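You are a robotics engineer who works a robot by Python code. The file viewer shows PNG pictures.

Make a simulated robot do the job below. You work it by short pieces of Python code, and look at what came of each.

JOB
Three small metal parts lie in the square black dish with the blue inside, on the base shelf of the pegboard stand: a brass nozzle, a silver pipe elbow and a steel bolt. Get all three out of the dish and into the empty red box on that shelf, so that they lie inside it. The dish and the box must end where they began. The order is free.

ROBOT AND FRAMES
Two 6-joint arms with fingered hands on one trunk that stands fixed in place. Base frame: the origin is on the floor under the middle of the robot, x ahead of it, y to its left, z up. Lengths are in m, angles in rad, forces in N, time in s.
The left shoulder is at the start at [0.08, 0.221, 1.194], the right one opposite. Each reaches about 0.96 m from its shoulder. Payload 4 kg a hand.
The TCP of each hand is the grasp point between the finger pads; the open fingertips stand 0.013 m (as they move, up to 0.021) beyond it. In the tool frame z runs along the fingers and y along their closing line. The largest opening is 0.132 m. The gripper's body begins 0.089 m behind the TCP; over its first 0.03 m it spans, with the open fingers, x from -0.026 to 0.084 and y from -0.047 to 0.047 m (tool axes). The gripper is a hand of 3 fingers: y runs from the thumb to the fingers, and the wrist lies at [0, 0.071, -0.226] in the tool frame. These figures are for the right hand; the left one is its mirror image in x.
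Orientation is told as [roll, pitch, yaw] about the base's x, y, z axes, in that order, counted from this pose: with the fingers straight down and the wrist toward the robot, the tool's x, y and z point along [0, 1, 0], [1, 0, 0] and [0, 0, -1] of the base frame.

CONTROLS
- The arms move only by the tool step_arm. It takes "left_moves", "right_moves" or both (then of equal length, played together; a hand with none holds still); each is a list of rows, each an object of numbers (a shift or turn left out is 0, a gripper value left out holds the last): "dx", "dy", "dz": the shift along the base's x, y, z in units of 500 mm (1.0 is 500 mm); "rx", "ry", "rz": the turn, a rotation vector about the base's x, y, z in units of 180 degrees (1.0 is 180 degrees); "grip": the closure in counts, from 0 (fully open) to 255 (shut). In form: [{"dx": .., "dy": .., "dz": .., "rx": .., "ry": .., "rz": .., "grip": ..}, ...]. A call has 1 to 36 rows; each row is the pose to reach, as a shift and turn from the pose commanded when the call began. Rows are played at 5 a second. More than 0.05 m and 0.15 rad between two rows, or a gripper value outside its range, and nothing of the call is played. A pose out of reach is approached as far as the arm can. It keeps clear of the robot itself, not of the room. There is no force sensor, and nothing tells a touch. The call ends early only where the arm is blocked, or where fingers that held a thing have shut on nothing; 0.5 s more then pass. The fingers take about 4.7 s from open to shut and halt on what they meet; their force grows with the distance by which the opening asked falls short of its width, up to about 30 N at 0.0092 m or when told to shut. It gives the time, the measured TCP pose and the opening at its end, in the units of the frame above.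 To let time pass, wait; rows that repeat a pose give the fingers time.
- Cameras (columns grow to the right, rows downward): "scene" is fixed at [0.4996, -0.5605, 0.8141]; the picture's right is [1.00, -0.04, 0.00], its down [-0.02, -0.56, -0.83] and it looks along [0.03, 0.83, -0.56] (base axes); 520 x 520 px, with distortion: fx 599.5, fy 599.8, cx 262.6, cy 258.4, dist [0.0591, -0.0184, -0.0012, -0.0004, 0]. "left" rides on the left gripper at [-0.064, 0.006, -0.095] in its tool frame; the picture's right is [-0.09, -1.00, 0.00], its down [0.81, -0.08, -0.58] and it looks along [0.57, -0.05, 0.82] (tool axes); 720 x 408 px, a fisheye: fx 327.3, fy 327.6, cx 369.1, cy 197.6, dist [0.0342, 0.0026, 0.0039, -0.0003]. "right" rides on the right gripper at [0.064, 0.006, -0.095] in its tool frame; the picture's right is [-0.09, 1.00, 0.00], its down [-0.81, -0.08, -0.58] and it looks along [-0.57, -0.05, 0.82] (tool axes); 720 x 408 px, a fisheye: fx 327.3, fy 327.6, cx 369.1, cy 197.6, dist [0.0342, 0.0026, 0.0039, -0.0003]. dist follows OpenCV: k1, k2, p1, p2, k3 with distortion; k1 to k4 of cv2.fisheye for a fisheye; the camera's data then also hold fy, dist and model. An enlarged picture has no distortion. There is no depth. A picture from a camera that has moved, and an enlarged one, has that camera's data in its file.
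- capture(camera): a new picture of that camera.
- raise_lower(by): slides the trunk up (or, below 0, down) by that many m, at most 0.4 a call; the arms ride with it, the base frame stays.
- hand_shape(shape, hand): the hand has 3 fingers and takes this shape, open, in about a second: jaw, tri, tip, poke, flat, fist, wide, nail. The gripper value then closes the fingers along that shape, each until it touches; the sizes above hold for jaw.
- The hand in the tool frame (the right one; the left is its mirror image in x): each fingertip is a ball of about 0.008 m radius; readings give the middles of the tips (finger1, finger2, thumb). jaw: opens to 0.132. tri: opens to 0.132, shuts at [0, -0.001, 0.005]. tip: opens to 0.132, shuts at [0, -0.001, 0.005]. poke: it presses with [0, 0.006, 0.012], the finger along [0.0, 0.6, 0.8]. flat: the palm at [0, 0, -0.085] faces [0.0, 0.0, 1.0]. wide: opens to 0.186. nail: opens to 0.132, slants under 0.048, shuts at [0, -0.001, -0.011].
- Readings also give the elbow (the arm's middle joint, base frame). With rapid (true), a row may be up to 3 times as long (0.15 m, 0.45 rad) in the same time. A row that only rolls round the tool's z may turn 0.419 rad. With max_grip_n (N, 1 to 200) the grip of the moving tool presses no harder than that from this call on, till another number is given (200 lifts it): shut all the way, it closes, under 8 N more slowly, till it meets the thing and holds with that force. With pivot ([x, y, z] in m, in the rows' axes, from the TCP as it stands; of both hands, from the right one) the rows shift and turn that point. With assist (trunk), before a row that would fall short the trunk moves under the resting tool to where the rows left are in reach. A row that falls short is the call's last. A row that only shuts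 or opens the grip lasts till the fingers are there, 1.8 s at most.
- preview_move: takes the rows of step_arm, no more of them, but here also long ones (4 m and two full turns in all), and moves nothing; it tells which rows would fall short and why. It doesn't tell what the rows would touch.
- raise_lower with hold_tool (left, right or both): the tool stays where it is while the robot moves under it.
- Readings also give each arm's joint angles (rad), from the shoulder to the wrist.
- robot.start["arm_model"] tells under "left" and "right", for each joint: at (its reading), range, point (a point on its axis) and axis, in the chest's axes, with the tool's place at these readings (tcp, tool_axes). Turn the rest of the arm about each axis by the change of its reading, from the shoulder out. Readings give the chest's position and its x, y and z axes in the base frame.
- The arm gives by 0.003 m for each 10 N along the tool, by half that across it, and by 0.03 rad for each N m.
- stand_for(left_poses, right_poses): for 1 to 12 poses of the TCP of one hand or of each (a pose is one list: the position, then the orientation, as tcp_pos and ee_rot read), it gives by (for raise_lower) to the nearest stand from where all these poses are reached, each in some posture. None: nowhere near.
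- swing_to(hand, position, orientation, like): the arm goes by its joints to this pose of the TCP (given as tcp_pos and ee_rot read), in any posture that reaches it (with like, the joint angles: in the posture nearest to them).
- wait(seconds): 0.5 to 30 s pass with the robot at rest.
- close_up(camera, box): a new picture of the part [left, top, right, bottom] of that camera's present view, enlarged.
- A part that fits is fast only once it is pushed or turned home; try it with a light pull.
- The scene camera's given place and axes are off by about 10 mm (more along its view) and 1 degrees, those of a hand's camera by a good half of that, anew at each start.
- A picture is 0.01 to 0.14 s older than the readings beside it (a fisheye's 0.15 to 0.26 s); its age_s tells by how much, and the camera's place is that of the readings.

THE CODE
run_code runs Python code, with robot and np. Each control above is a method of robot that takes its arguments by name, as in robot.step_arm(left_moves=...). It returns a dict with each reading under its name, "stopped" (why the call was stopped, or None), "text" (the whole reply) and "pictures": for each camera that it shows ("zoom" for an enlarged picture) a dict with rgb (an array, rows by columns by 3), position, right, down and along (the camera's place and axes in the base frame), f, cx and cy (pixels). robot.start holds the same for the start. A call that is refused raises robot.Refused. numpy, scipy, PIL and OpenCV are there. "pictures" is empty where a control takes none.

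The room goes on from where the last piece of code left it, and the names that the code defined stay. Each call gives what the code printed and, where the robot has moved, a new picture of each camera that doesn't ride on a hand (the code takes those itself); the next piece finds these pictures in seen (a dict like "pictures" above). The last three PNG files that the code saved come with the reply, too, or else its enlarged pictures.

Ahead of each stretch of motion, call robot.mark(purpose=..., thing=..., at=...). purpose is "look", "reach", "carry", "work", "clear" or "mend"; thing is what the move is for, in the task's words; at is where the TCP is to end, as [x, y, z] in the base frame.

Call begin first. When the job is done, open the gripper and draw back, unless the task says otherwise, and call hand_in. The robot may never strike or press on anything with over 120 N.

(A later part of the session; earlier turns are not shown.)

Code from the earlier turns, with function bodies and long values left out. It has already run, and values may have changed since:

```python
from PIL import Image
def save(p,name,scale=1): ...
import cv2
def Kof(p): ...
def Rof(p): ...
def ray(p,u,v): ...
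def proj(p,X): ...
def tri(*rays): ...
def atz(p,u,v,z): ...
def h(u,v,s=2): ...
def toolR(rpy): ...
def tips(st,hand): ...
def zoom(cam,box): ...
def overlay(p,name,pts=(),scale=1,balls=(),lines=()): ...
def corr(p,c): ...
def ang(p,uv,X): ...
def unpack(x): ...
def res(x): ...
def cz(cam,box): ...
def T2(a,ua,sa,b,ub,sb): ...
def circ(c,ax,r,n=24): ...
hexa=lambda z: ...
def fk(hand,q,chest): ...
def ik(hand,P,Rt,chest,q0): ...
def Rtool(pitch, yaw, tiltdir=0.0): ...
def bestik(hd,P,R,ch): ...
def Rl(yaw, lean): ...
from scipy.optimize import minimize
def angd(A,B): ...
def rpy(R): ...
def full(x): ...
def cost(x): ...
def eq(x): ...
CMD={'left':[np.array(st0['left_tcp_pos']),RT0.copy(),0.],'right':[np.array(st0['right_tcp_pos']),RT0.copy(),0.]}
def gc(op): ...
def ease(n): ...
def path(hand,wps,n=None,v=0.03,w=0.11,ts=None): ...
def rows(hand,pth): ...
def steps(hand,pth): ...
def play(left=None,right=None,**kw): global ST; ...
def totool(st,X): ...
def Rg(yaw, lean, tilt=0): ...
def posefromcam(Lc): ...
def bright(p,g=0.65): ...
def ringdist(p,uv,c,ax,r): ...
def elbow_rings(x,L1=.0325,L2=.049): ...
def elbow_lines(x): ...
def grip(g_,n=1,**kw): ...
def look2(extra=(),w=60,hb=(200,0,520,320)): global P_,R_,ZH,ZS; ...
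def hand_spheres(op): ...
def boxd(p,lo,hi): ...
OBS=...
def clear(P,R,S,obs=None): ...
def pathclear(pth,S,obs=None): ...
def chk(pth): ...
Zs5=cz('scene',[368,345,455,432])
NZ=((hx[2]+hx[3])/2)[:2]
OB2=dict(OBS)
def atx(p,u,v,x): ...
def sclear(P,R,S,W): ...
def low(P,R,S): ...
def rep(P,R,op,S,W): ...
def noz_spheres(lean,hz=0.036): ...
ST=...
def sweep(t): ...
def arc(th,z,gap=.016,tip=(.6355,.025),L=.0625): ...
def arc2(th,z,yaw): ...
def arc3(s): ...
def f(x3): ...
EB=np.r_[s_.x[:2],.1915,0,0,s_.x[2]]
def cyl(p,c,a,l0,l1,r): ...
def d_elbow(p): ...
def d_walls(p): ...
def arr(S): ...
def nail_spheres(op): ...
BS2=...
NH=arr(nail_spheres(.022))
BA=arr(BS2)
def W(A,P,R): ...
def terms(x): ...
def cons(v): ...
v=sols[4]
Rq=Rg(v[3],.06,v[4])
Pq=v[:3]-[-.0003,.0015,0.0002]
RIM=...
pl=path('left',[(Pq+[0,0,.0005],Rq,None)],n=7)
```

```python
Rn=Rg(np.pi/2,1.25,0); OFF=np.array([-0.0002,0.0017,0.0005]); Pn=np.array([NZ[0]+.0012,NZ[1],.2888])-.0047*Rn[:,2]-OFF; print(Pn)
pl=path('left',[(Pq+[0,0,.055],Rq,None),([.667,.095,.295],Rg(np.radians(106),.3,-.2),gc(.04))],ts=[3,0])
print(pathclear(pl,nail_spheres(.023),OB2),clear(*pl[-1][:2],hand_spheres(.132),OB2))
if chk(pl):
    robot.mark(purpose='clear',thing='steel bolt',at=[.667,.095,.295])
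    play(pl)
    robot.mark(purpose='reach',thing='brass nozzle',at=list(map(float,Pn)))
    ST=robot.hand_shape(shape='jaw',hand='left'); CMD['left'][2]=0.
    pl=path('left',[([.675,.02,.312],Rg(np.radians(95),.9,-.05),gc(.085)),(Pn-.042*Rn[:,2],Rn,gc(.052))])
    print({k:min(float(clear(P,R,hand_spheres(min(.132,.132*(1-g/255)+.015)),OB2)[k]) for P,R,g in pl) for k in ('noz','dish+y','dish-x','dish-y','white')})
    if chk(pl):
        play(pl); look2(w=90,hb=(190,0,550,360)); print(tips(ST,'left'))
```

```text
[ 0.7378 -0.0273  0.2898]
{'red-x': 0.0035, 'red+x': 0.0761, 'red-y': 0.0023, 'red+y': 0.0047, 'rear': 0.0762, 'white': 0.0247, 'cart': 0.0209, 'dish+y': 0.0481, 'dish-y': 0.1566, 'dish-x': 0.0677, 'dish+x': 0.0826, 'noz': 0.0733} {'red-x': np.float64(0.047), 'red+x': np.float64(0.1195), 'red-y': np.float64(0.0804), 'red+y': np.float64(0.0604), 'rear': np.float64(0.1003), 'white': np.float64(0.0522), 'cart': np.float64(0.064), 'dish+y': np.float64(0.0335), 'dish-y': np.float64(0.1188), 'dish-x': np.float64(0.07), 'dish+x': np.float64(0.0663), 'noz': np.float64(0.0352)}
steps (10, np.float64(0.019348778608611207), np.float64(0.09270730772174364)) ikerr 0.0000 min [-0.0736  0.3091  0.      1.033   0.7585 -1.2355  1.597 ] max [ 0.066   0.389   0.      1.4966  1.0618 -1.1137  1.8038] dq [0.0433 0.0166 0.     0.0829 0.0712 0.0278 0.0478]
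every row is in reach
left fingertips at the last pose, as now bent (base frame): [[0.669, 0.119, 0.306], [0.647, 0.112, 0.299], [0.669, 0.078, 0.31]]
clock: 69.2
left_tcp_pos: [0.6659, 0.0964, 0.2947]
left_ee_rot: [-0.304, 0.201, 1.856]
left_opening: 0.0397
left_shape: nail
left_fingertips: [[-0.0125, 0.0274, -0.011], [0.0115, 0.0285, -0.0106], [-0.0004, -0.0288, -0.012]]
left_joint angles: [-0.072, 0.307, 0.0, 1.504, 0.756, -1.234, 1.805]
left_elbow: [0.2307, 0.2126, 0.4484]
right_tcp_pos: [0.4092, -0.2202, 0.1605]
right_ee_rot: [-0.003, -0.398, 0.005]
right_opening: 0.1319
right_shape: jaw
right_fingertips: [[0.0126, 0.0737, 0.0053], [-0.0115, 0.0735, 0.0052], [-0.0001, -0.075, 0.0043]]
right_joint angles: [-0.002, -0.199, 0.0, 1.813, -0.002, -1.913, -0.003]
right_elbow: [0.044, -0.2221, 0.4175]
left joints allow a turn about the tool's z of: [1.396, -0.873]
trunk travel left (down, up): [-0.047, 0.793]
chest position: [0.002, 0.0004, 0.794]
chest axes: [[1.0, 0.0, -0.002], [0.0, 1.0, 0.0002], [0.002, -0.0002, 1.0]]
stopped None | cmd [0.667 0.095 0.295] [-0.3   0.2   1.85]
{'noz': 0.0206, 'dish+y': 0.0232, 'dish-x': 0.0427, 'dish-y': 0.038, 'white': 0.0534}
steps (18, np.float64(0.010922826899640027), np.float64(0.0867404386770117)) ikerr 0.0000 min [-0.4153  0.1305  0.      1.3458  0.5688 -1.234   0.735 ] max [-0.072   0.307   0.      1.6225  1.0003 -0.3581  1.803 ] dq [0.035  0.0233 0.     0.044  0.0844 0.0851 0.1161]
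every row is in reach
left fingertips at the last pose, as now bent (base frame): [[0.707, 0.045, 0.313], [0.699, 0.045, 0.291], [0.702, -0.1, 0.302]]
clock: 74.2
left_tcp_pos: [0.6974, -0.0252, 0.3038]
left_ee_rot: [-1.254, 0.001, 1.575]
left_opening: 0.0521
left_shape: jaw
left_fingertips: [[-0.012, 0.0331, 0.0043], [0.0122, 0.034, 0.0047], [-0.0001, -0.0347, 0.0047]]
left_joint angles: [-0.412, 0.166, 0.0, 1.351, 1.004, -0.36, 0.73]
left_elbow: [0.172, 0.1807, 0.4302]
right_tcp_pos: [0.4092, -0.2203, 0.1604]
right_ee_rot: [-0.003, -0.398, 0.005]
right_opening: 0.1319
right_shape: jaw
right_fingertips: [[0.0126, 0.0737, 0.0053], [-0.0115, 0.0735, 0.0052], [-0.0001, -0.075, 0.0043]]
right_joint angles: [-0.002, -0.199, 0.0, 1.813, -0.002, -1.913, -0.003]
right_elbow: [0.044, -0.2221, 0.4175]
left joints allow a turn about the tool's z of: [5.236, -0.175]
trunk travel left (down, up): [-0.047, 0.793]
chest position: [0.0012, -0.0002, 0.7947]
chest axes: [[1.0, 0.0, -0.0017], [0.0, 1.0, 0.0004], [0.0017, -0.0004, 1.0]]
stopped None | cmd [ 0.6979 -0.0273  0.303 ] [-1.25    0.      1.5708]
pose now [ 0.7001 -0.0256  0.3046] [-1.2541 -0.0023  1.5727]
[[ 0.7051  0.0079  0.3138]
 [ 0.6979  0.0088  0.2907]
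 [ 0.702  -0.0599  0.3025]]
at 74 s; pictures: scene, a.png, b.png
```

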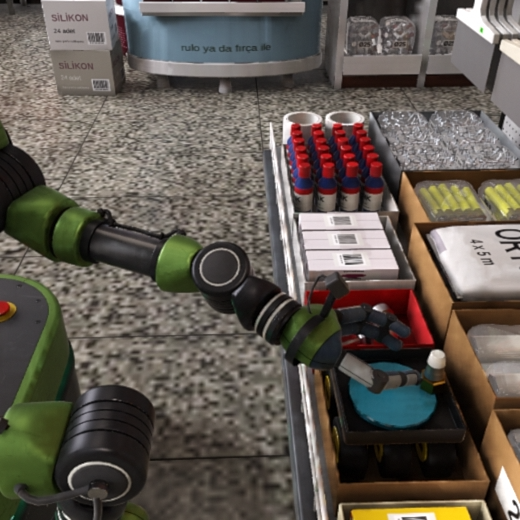

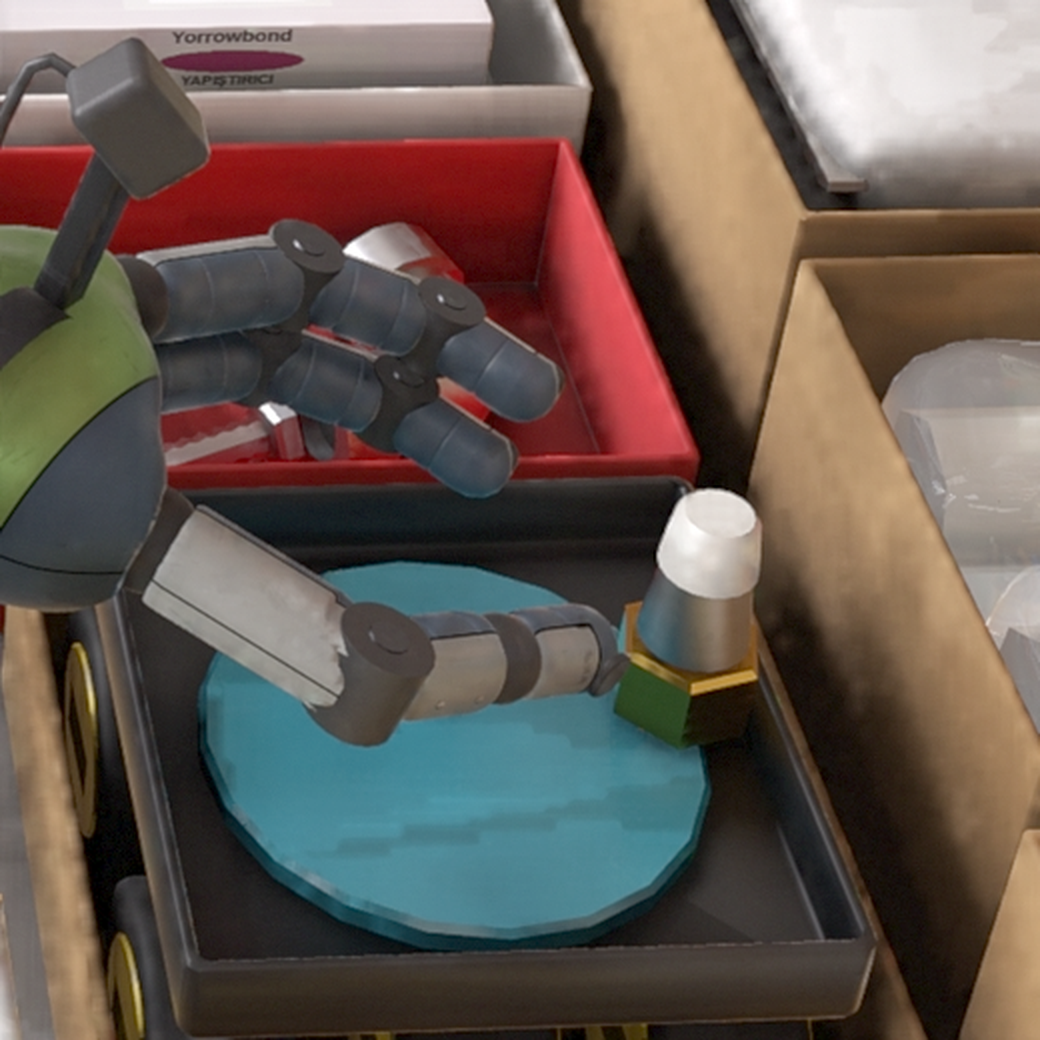

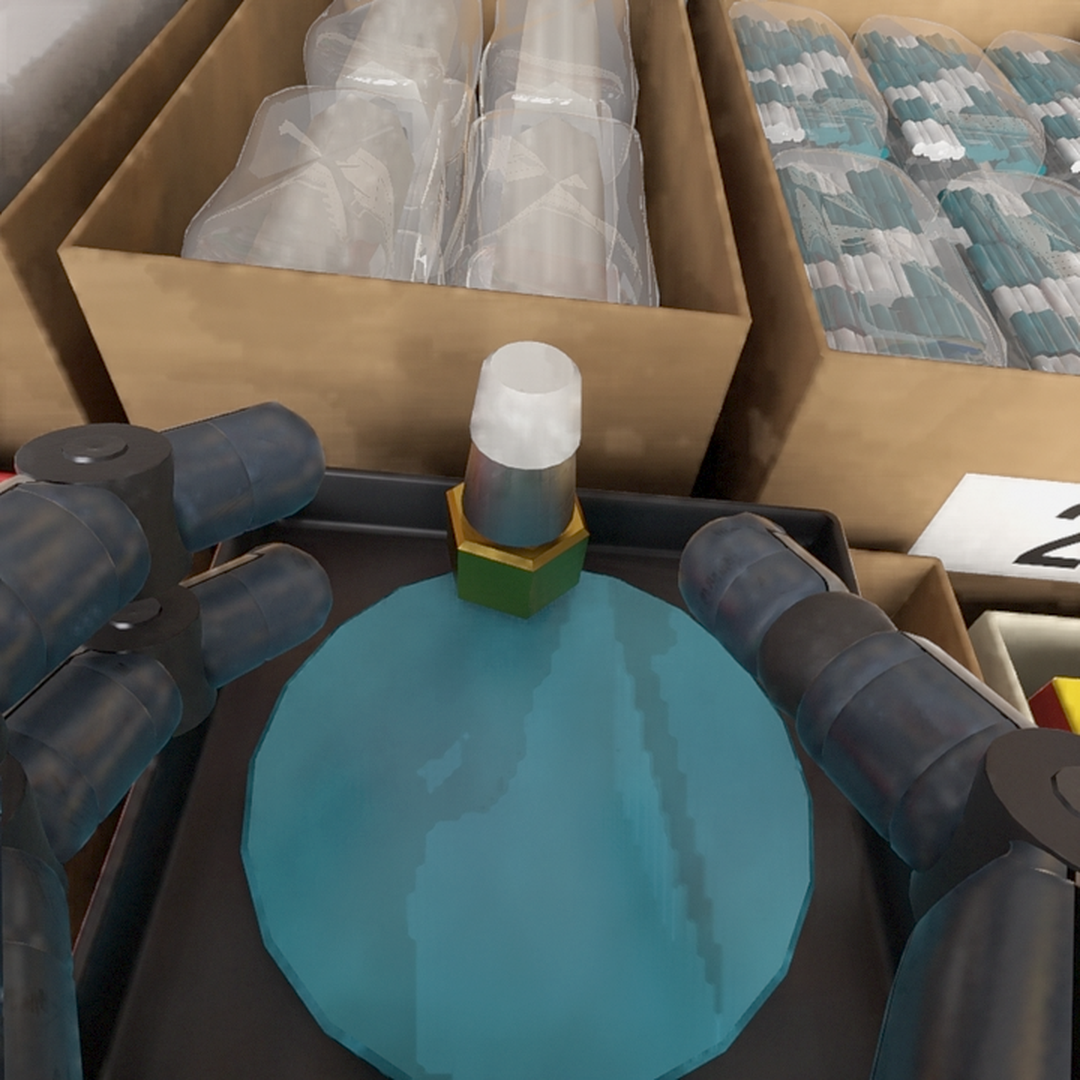

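```python
nt=T2(ZS,(722,513),2,ZH,(529,369),1.5); a1=T2(ZS,(527,388),2,ZH,(272,455),1.5);a2=T2(ZS,(480,462),2,ZH,(283,592),1.5);a3=T2(ZS,(580,648),2,ZH,(735,568),1.5)
print(nt,a1,a2,a3,T2(Zs5,(645,403),2,ZH,(533,572),1.5))
mid=((a1[0]+a2[0])/2+a3[0])/2; print('mid',mid,'offset from cmd',mid-(CMD['left'][0]+.0047*Rn[:,2]))
OFFn=mid-(CMD['left'][0]+.0047*Rn[:,2])
Rn=Rg(np.pi/2,1.38,0); Pn=np.array([nt[0][0]+.0012,nt[0][1]-.0004,nt[0][2]-.0182])-.0047*Rn[:,2]-OFFn; print(Pn)
pl=path('left',[(Pn,Rn,gc(.046))],n=9); print(pathclear(pl,hand_spheres(.046),OBS)); ok=chk(pl)
```

```text
(array([ 0.7409, -0.0265,  0.3078]), np.float64(0.0)) (array([0.7069, 0.0076, 0.3144]), np.float64(0.0006)) (array([0.6997, 0.0082, 0.2926]), np.float64(0.0007)) (array([ 0.7036, -0.0596,  0.303 ]), np.float64(0.0005)) (array([ 0.7251, -0.0311,  0.2714]), np.float64(0.0007))
mid [ 0.7034 -0.0258  0.3033] offset from cmd [0.0011 0.0015 0.0017]
[ 0.7364 -0.0284  0.2888]
{'red-x': 0.0982, 'red+x': 0.0909, 'red-y': 0.0746, 'red+y': 0.1877, 'rear': 0.0462, 'white': 0.2003, 'cart': 0.0371, 'dish+y': 0.0142, 'dish-y': 0.029, 'dish-x': 0.0092, 'dish+x': 0.011}
steps (9, np.float64(0.0071234373713932675), np.float64(0.022574263096700894)) ikerr 0.0000 min [-0.4146  0.166   0.      1.0495  1.004  -0.36   -0.1656] max [-0.3908  0.2909  0.      1.351   1.8011 -0.3089  0.73  ] dq [0.0043 0.0214 0.     0.0508 0.1451 0.0138 0.1624]
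every row is in reach
left fingertips at the last pose, as now bent (base frame): [[0.743, 0.007, 0.3], [0.739, 0.007, 0.277], [0.74, -0.062, 0.289]]
at 74 s; pictures: scene
```

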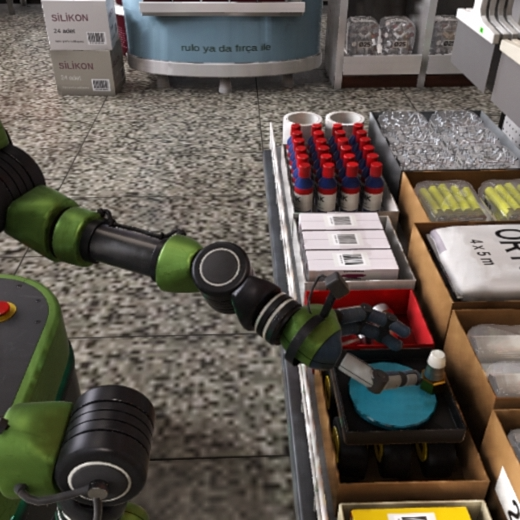

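```python
Rn=Rg(np.pi/2,1.355,0); Pn=np.array([nt[0][0]+.0012,nt[0][1]-.0004,nt[0][2]-.0182])-.0047*Rn[:,2]-OFFn
pl=path('left',[(Pn,Rn,gc(.046))],n=8)
robot.mark(purpose='reach',thing='brass nozzle',at=list(map(float,Pn)))
play(pl); look2(w=75,hb=(230,20,510,300)); print(tips(ST,'left'))
```

```text
clock: 76.2
left_tcp_pos: [0.7366, -0.0278, 0.2897]
left_ee_rot: [-1.353, 0.003, 1.571]
left_opening: 0.0471
left_shape: jaw
left_fingertips: [[-0.0119, 0.0314, 0.0049], [0.0125, 0.0309, 0.0058], [-0.0004, -0.0323, 0.0037]]
left_joint angles: [-0.387, 0.286, 0.0, 1.08, 1.669, -0.319, -0.016]
left_elbow: [0.2105, 0.1656, 0.4441]
right_tcp_pos: [0.4092, -0.2203, 0.1604]
right_ee_rot: [-0.003, -0.398, 0.005]
right_opening: 0.1319
right_shape: jaw
right_fingertips: [[0.0126, 0.0737, 0.0053], [-0.0115, 0.0735, 0.0052], [-0.0001, -0.075, 0.0043]]
right_joint angles: [-0.002, -0.199, 0.0, 1.813, -0.002, -1.913, -0.003]
right_elbow: [0.044, -0.2221, 0.4175]
left joints allow a turn about the tool's z of: [0.0, 0.0]
trunk travel left (down, up): [-0.047, 0.793]
chest position: [0.0013, -0.0003, 0.7947]
chest axes: [[1.0, 0.0, -0.0019], [0.0, 1.0, 0.0005], [0.0019, -0.0005, 1.0]]
stopped None | cmd [ 0.7364 -0.0284  0.2889] [-1.355   0.      1.5708]
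pose now [ 0.7377 -0.0263  0.2901] [-1.3535  0.0003  1.5723]
[[ 0.7439  0.0036  0.3002]
 [ 0.7396  0.0031  0.2761]
 [ 0.7403 -0.0601  0.2894]]
at 76 s; pictures: scene, a.png, b.png
```

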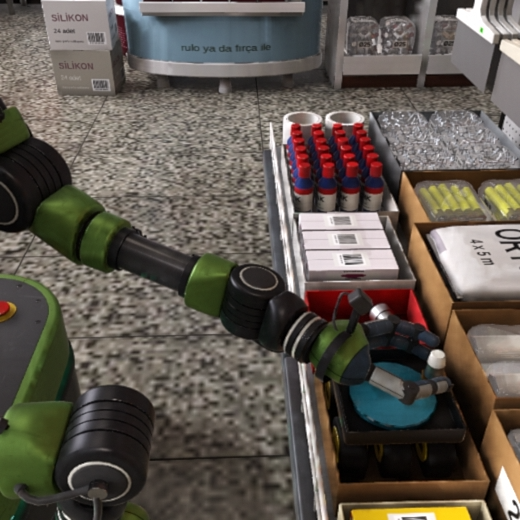

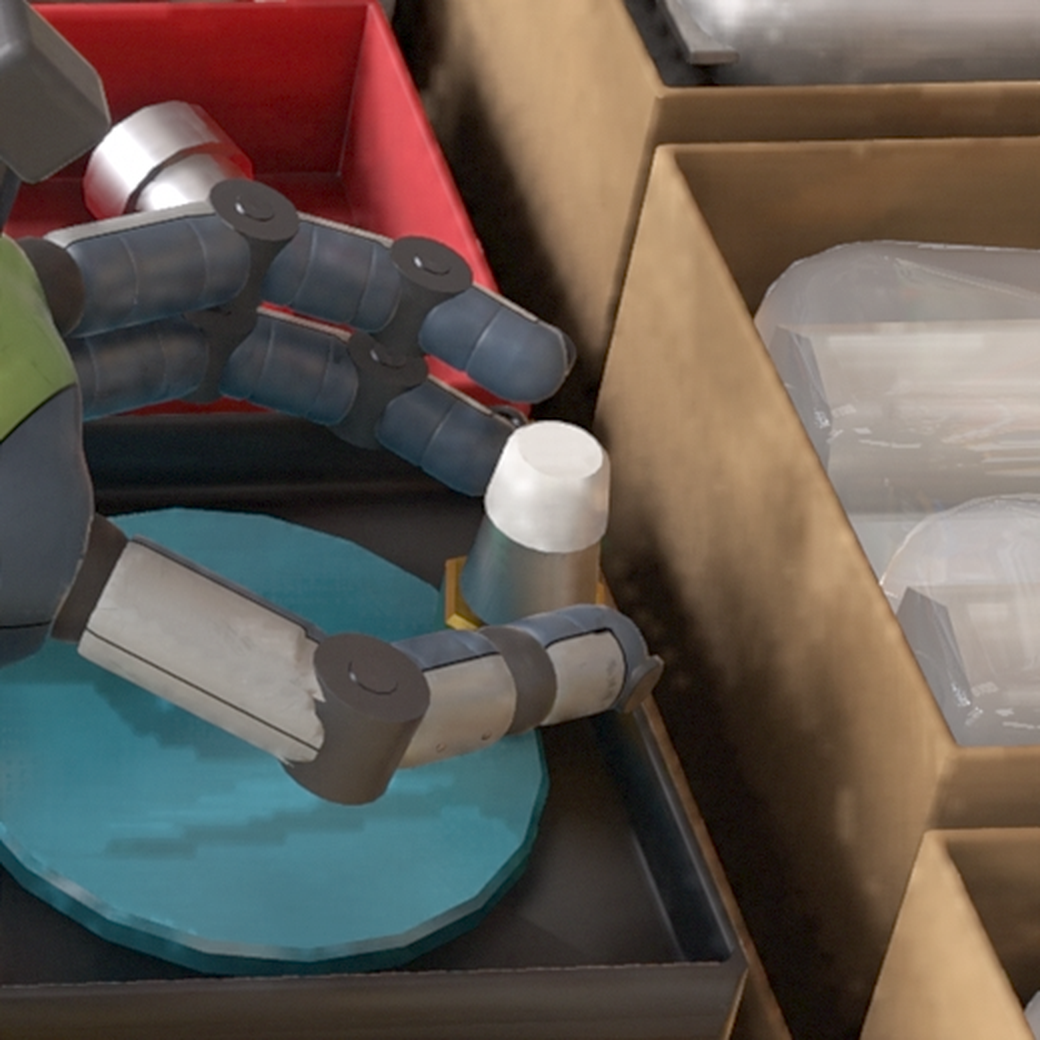

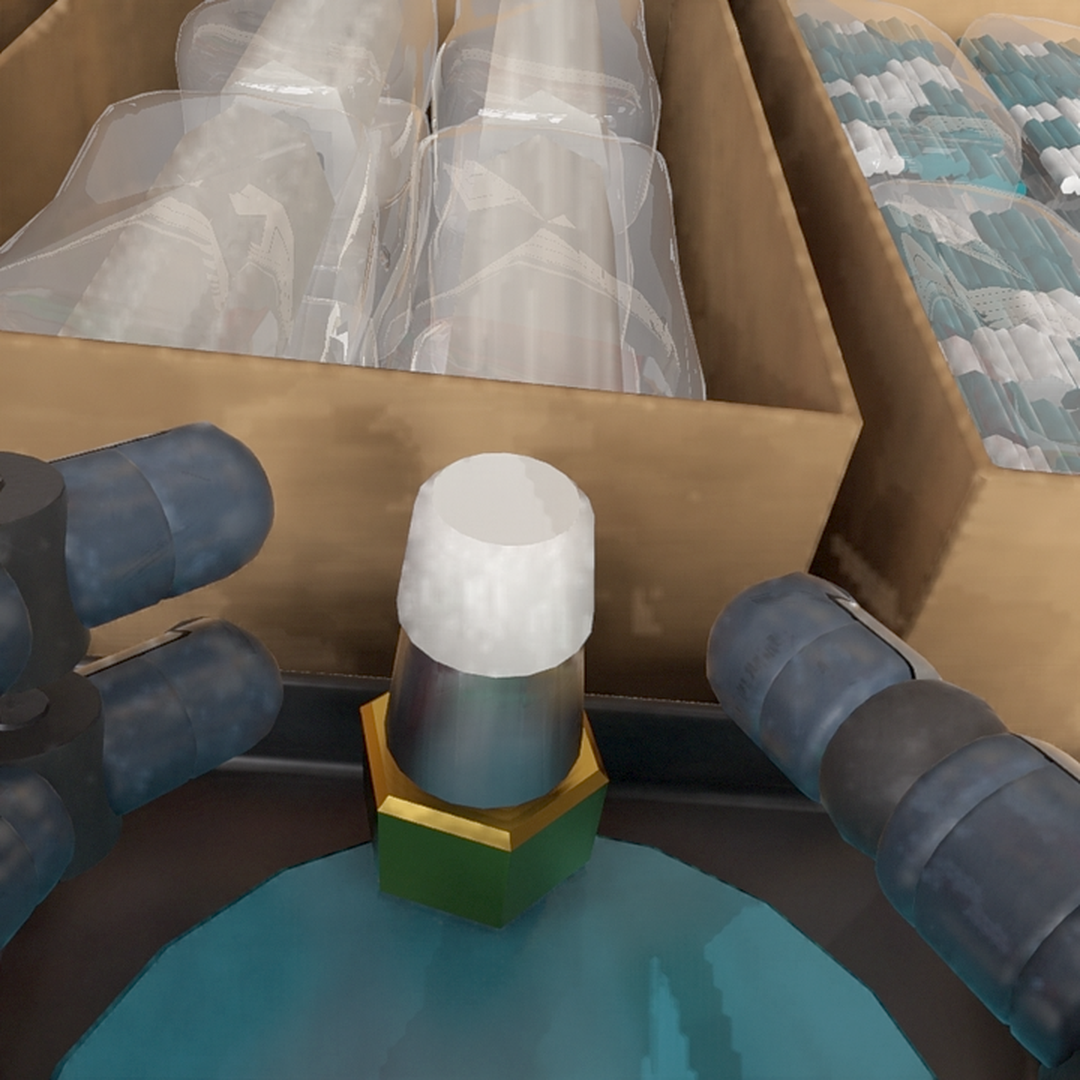

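```python
nt2=T2(ZS,(561,448),2,ZH,(505,499),1.5); a1=T2(ZS,(528,366),2,ZH,(197,500),1.5);a3=T2(ZS,(600,655),2,ZH,(790,652),1.5)
print(nt2,a1,a3, a1[0]-nt2[0],a3[0]-nt2[0])
if -0.001<a3[0][0]-nt2[0][0]<0.003:
    robot.mark(purpose='reach',thing='brass nozzle',at=list(map(float,Pn)))
    grip(255,max_grip_n=12)
```

```text
(array([ 0.7409, -0.0254,  0.3066]), np.float64(0.0004)) (array([0.745 , 0.0051, 0.2991]), np.float64(0.0002)) (array([ 0.7415, -0.0579,  0.289 ]), np.float64(0.0003)) [ 0.0041  0.0305 -0.0075] [ 0.0006 -0.0325 -0.0175]
clock: 78.1
left_tcp_pos: [0.7366, -0.0281, 0.2899]
left_ee_rot: [-1.352, 0.003, 1.571]
left_opening: 0.0169
left_shape: jaw
left_fingertips: [[-0.0114, 0.0136, 0.0049], [0.0119, 0.016, 0.0044], [-0.0001, -0.0166, 0.0031]]
left_joint angles: [-0.387, 0.286, 0.0, 1.08, 1.667, -0.319, -0.014]
left_elbow: [0.2105, 0.1656, 0.4441]
right_tcp_pos: [0.4092, -0.2203, 0.1604]
right_ee_rot: [-0.003, -0.398, 0.003]
right_opening: 0.1319
right_shape: jaw
right_fingertips: [[0.0126, 0.0737, 0.0053], [-0.0115, 0.0735, 0.0052], [-0.0001, -0.075, 0.0043]]
right_joint angles: [-0.002, -0.199, 0.0, 1.813, -0.002, -1.913, -0.003]
right_elbow: [0.044, -0.2221, 0.4175]
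left joints allow a turn about the tool's z of: [0.0, 0.0]
trunk travel left (down, up): [-0.047, 0.793]
chest position: [0.0012, -0.0003, 0.7947]
chest axes: [[1.0, -0.0001, -0.0018], [0.0001, 1.0, 0.0005], [0.0018, -0.0005, 1.0]]
stopped None | cmd [ 0.7364 -0.0284  0.2889] [-1.355   0.      1.5708]
at 78 s; pictures: scene
```

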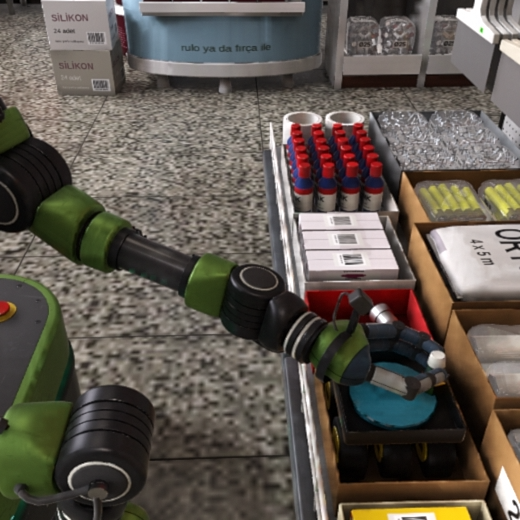

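```python
look2(w=60,hb=(230,20,510,300))
```

```text
pose now [ 0.7376 -0.0266  0.2903] [-1.3535  0.0004  1.5719]
at 78 s; pictures: a.png, b.png
```

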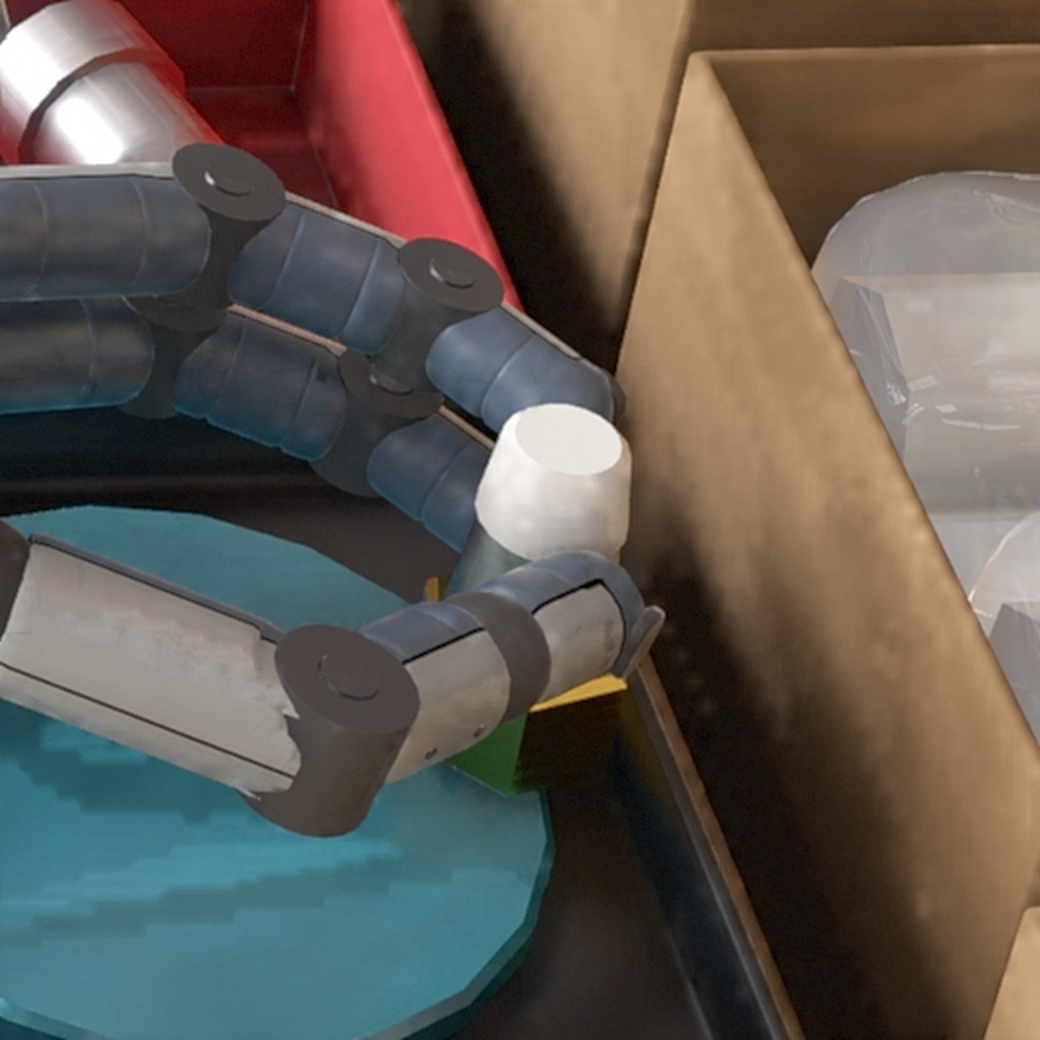

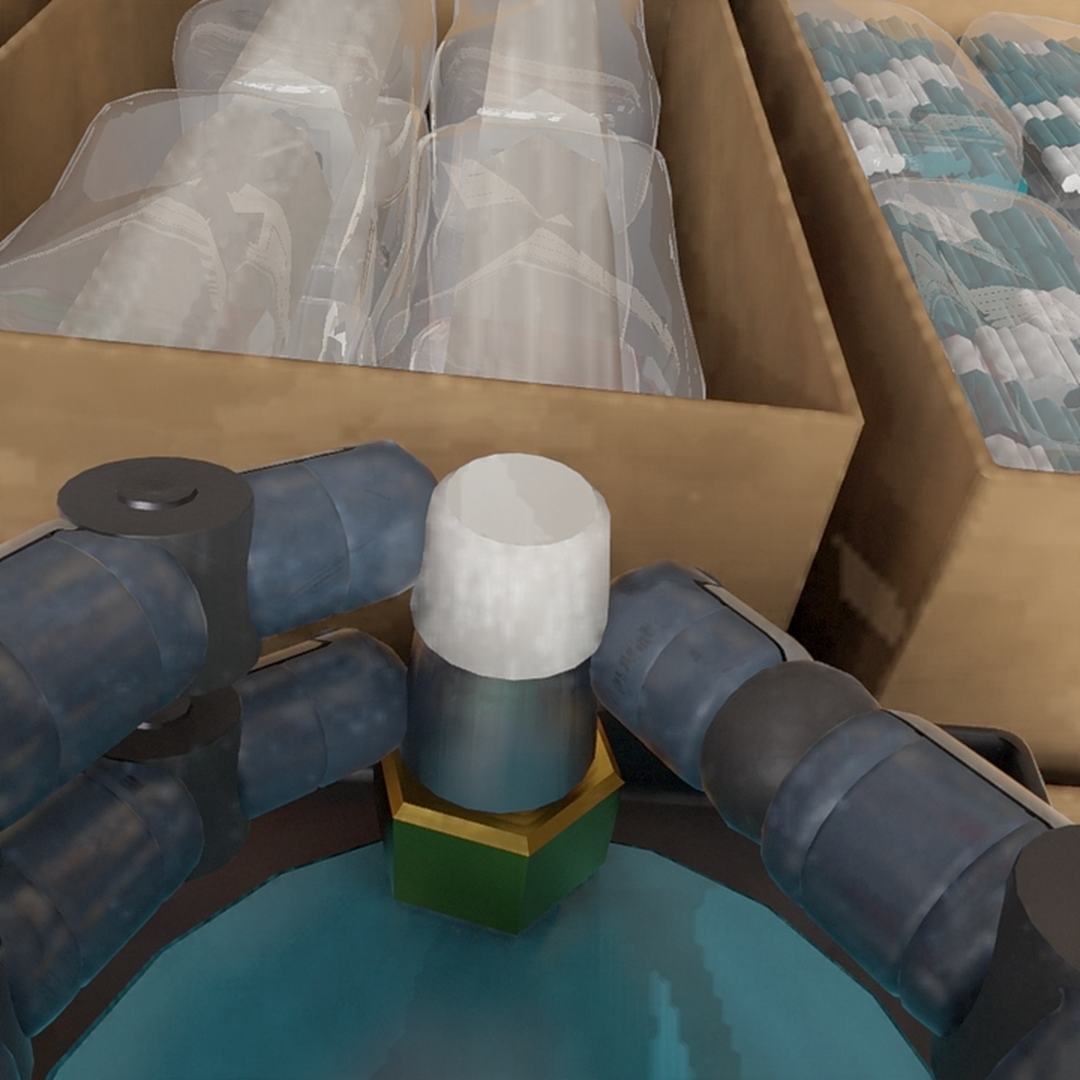

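```python
ZHo=ZH; Pz=np.array([.652,.157,.206])
pl=path('left',[(Pn+[-.003,.001,.018],Rg(np.pi/2,1.3,0),None),([.697,.012,.308],Rg(np.pi/2,.55,0),None)],ts=[2.5,0])
print(pathclear(pl,hand_spheres(.018)+noz_spheres(1.355),OBS))
def drift(box=(150,250,570,670)):
    a=cv2.cvtColor(ZHo['rgb'].astype(np.uint8),cv2.COLOR_RGB2GRAY);e=cv2.Canny(cv2.GaussianBlur(a,(0,0),1.2),15,40)
    im=bright(ZH)['rgb'].copy(); im[e>0]=(0,255,0); Image.fromarray(im.astype(np.uint8)).crop(box).resize((900,900)).save('b.png')
if chk(pl):
    robot.mark(purpose='carry',thing='brass nozzle',at=list(map(float,Pz)))
    play(pl); look2(w=85,hb=(230,20,510,300)); drift()
```

```text
{'red-x': 0.1009, 'red+x': 0.1016, 'red-y': 0.0744, 'red+y': 0.1805, 'rear': 0.0412, 'white': 0.1851, 'cart': 0.0224, 'dish+y': 0.014, 'dish-y': 0.0357, 'dish-x': 0.0131, 'dish+x': -0.0048}
steps (15, np.float64(0.008205921291570835), np.float64(0.11198723304726069)) ikerr 0.0000 min [-0.3899  0.2475  0.      1.0754  0.5894 -1.1629 -0.0218] max [-0.2703  0.3799  0.      1.4377  1.6738 -0.3162  1.5784] dq [0.0195 0.0299 0.     0.0544 0.1751 0.1351 0.2128]
every row is in reach
left fingertips at the last pose, as now bent (base frame): [[0.709, 0.027, 0.311], [0.689, 0.029, 0.298], [0.698, -0.004, 0.306]]
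clock: 81.5
left_tcp_pos: [0.6967, 0.0134, 0.3075]
left_ee_rot: [-0.548, 0.001, 1.572]
left_opening: 0.0166
left_shape: jaw
left_fingertips: [[-0.0114, 0.0136, 0.0049], [0.0119, 0.016, 0.0044], [-0.0001, -0.0166, 0.0031]]
left_joint angles: [-0.269, 0.38, 0.0, 1.422, 0.592, -1.168, 1.581]
left_elbow: [0.2465, 0.1725, 0.4625]
right_tcp_pos: [0.4092, -0.2203, 0.1604]
right_ee_rot: [-0.003, -0.398, 0.005]
right_opening: 0.1319
right_shape: jaw
right_fingertips: [[0.0126, 0.0737, 0.0053], [-0.0115, 0.0735, 0.0052], [-0.0001, -0.075, 0.0043]]
right_joint angles: [-0.002, -0.199, 0.0, 1.813, -0.002, -1.913, -0.003]
right_elbow: [0.044, -0.2221, 0.4175]
left joints allow a turn about the tool's z of: [5.061, -1.047]
trunk travel left (down, up): [-0.047, 0.793]
chest position: [0.0015, -0.0002, 0.7947]
chest axes: [[1.0, 0.0, -0.0021], [0.0, 1.0, 0.0004], [0.0021, -0.0004, 1.0]]
stopped None | cmd [0.697 0.012 0.308] [-0.55    0.      1.5708]
pose now [0.6964 0.0146 0.3088] [-0.5487 -0.0006  1.5698]
at 82 s; pictures: scene, a.png, b.png
```

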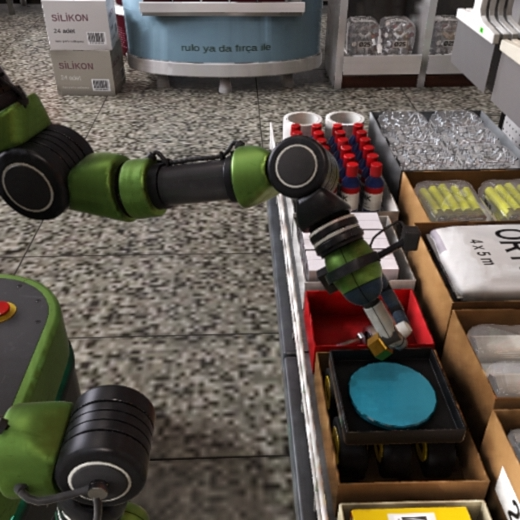

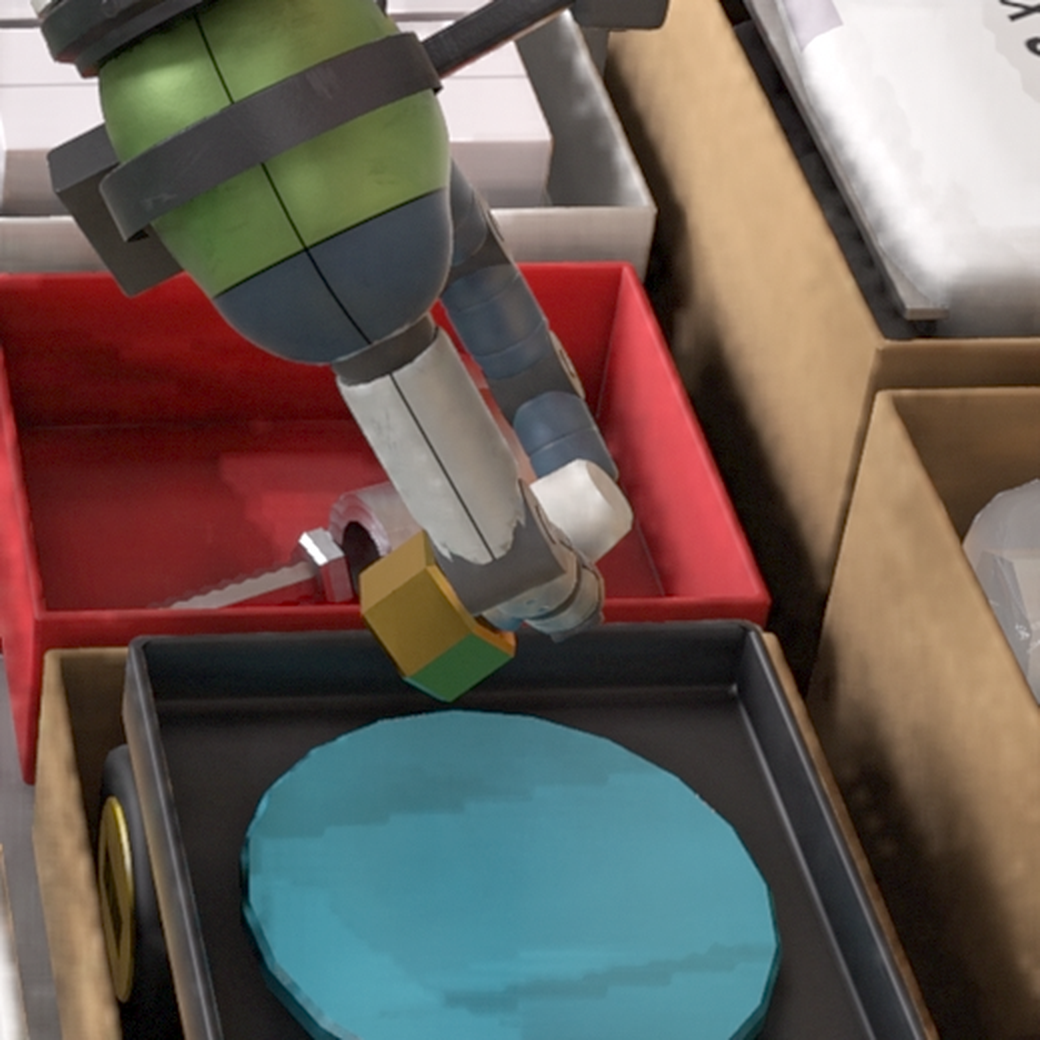

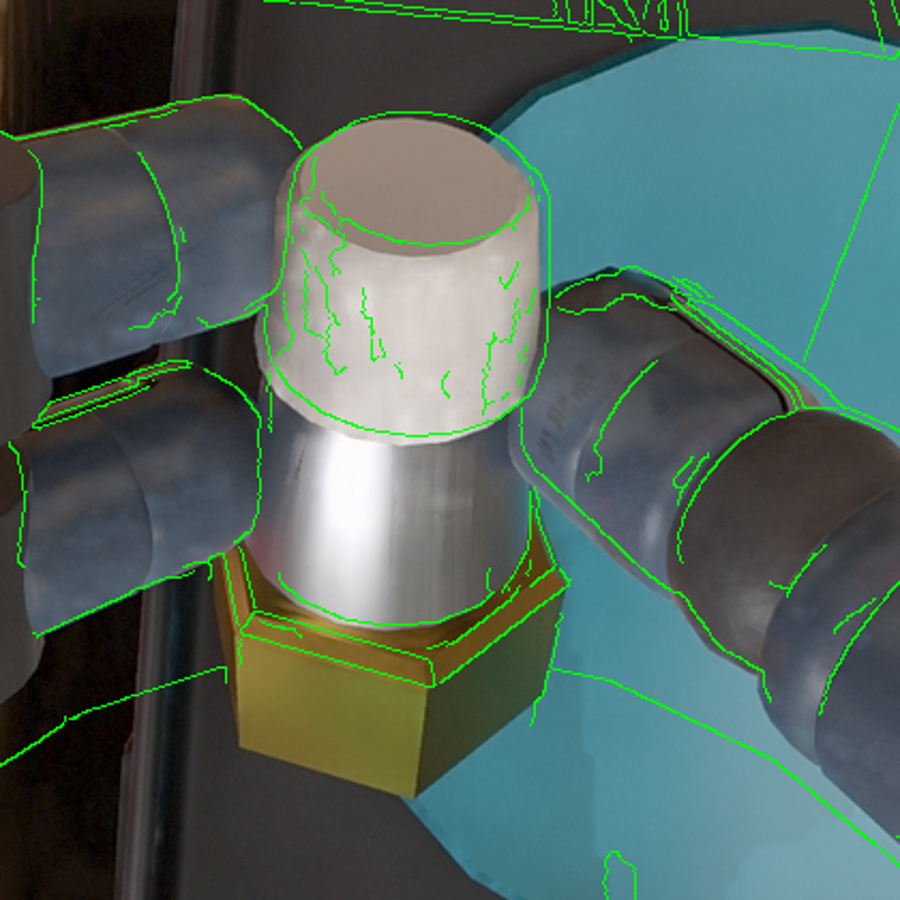

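```python
bH=atz(ZS,*h(323,568),.1845); bM=atz(ZS,*h(235,602),.183); bu=(bM-bH)/np.linalg.norm(bM-bH); print(bH,bM,bH+bu*.063)
BWp=np.array([bH+bu*s for s in np.linspace(.006,.06,12)]+[bH]);BWr=np.r_[[.006]*12,.0107]
NA=arr(noz_spheres(1.355,.037)); JH=arr(hand_spheres(.031))
def terms2(x):
    P=x[:3];R=Rg(*x[3:6]);hn=W(JH,P,R);nn=W(NA,P,R)
    db=lambda p,r:(np.linalg.norm(p[:,None]-BWp[None],axis=2)-BWr[None]-r[:,None]).min()
    return np.array([(d_walls(hn)-JH[1]).min(),(d_elbow(hn)-JH[1]).min(),(d_walls(nn)-NA[1]).min(),(d_elbow(nn)-NA[1]).min(),db(hn,JH[1]),db(nn,NA[1])]),(nn[:,2]-NA[1]).min()-.175
sc=np.array([.01,.01,.01,.3,.1,.2,.01])
def c2(u):
    v=u*sc; cl,fl=terms2(v[:6]); return np.r_[cl-v[6],fl-.001,.002-fl]*100
b=np.array([(.62,.72),(.11,.19),(.19,.22),(1.2,2.1),(0,.15),(-.3,.3),(-.02,.02)])/sc[:,None]
best=None
for y0 in(1.35,1.57,1.9):
    s_=minimize(lambda u:-u[-1],np.array([.654,.158,.204,y0,.08,0,0])/sc,bounds=b,constraints=[{'type':'ineq','fun':c2}],method='SLSQP'); v=s_.x*sc; print(v,terms2(v[:6]))
    if best is None or v[-1]>best[-1]: best=v
Rz=Rg(*best[3:6]); Pz=best[:3]-[0,.002,.0006]
pl=path('left',[([.668,.11,.292],Rg((np.pi/2+2*best[3])/3,.25,best[5]*.6),None),(Pz+[0,0,.045],Rz,None)])
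pc=pathclear(pl,hand_spheres(.018)+noz_spheres(1.355,.037),OBS); print(pc)
if min(pc.values())>.003 and chk(pl):
    robot.mark(purpose='carry',thing='brass nozzle',at=list(map(float,Pz)))
    play(pl); look2(RIM+elbow_lines(EB)+[[bH,bH+bu*.063]],w=80,hb=(150,0,590,400))
```

```text
[0.6878 0.1416 0.1845] [0.6637 0.1312 0.183 ] [0.63   0.1166 0.1809]
[ 0.6558  0.1445  0.2085  1.219   0.15   -0.139   0.0086] (array([0.0086, 0.0108, 0.0086, 0.0193, 0.0086, 0.0086]), np.float64(0.002000000000151797))
[ 0.6557  0.1445  0.2085  1.2572  0.15   -0.14    0.0086] (array([0.0086, 0.0117, 0.0086, 0.0192, 0.0086, 0.0086]), np.float64(0.002000000024863058))
[ 0.6559  0.1452  0.2085  1.3928  0.15   -0.1385  0.0085] (array([0.0085, 0.0155, 0.0085, 0.0184, 0.0085, 0.0085]), np.float64(0.0020000000001568208))
{'red-x': 0.0139, 'red+x': 0.0962, 'red-y': 0.0375, 'red+y': 0.039, 'rear': 0.0837, 'white': 0.0388, 'cart': 0.0369, 'dish+y': 0.007, 'dish-y': 0.0928, 'dish-x': 0.0406, 'dish+x': 0.0563}
steps (9, np.float64(0.025092231963349934), np.float64(0.09834696884875102)) ikerr 0.0000 min [-0.269   0.38    0.      0.9979  0.592  -1.7582  1.2094] max [ 0.0491  0.575   0.      1.422   0.8367 -1.168   1.581 ] dq [0.0609 0.0365 0.     0.1025 0.0545 0.119  0.0715]
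every row is in reach
left fingertips at the last pose, as now bent (base frame): [[0.672, 0.152, 0.249], [0.65, 0.162, 0.245], [0.65, 0.128, 0.253]]
clock: 83.8
left_tcp_pos: [0.655, 0.144, 0.2536]
left_ee_rot: [-0.15, 0.136, 1.22]
left_opening: 0.0162
left_shape: jaw
left_fingertips: [[-0.0121, 0.0134, 0.0051], [0.0119, 0.016, 0.0044], [-0.0008, -0.0186, 0.0033]]
left_joint angles: [0.051, 0.572, 0.0, 1.012, 0.834, -1.765, 1.216]
left_elbow: [0.3136, 0.2313, 0.4994]
right_tcp_pos: [0.4092, -0.2202, 0.1605]
right_ee_rot: [-0.003, -0.398, 0.005]
right_opening: 0.1319
right_shape: jaw
right_fingertips: [[0.0126, 0.0737, 0.0053], [-0.0115, 0.0735, 0.0052], [-0.0001, -0.075, 0.0043]]
right_joint angles: [-0.002, -0.199, 0.0, 1.813, -0.002, -1.913, -0.003]
right_elbow: [0.044, -0.2221, 0.4175]
left joints allow a turn about the tool's z of: [0.698, -1.571]
trunk travel left (down, up): [-0.047, 0.793]
chest position: [0.0017, 0.0001, 0.7947]
chest axes: [[1.0, 0.0, -0.0024], [0.0, 1.0, 0.0], [0.0024, 0.0, 1.0]]
stopped None | cmd [0.6558 0.1425 0.2529] [-0.15   0.139  1.219]
pose now [0.6563 0.1448 0.254 ] [-0.1499  0.1371  1.218 ]
at 84 s; pictures: scene, a.png, b.png
```

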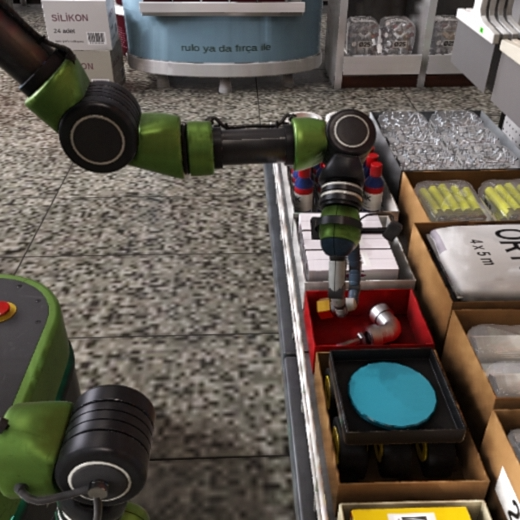

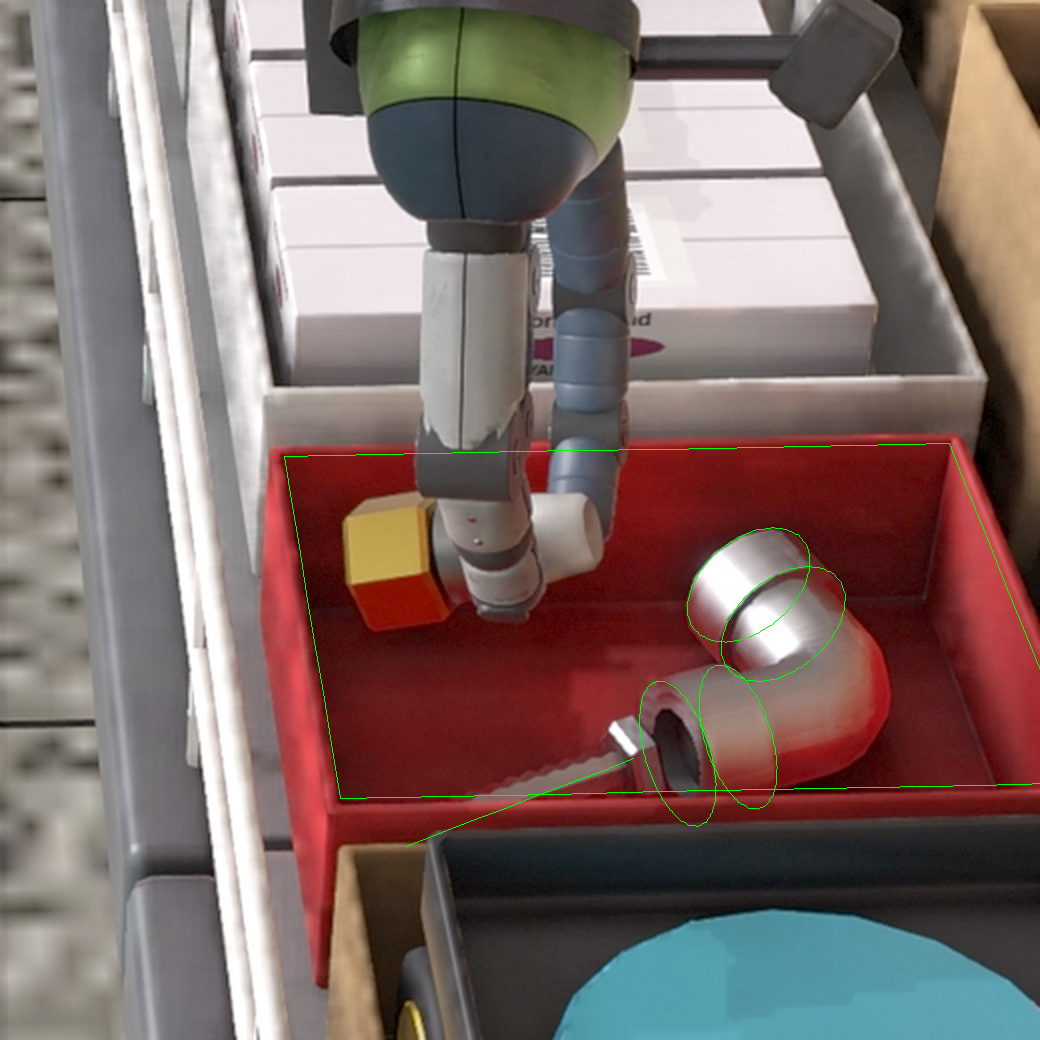

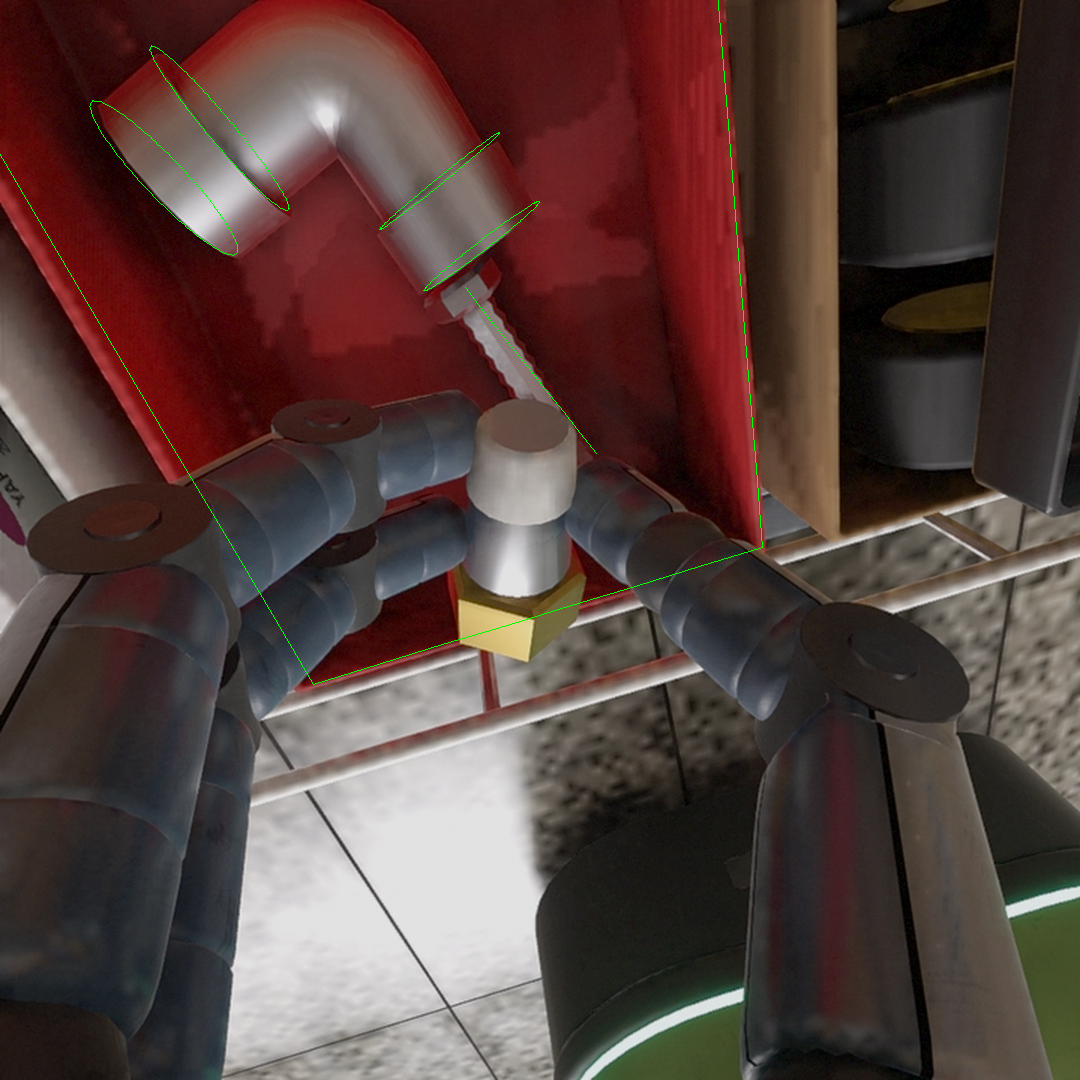

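```python
x=np.array([.6545,.1555,.206,np.radians(86),.05,0.0]); cl,fl=terms2(x); x[2]-=fl-.0012; print(x,terms2(x))
Rz=Rg(*x[3:6]); Pz=x[:3]-[0,.002,.0008]
pl=path('left',[(Pz+[0,-.001,.022],Rz,None),(Pz,Rz,None)],ts=[0,2.5],n=9)
pc=pathclear(pl,hand_spheres(.018)+noz_spheres(1.355,.037),OBS); print(pc)
if terms2(x)[0].min()>.002 and min(pc.values())>.003 and chk(pl):
    robot.mark(purpose='carry',thing='brass nozzle',at=list(map(float,Pz)))
    play(pl)
    if ST['stopped'] is None and abs(ST['left_tcp_pos'][2]-Pz[2])<.004:
        robot.mark(purpose='clear',thing='brass nozzle',at=[.55,.14,.34])
        grip(gc(.032))
```

```text
[0.6545 0.1555 0.2052 1.501  0.05   0.    ] (array([0.0051, 0.0266, 0.0071, 0.0188, 0.0019, 0.0132]), np.float64(0.0012000000000000066))
{'red-x': 0.0071, 'red+x': 0.0851, 'red-y': 0.0207, 'red+y': 0.0115, 'rear': 0.0645, 'white': 0.0221, 'cart': 0.0371, 'dish+y': 0.062, 'dish-y': 0.1967, 'dish-x': 0.0672, 'dish+x': 0.115}
at 84 s; pictures: none, as the robot has not moved
```

```python
look2(RIM,w=75,hb=(170,0,570,380))
```

```text
pose now [0.6563 0.1448 0.254 ] [-0.1499  0.1371  1.218 ]
at 84 s; pictures: a.png, b.png
```

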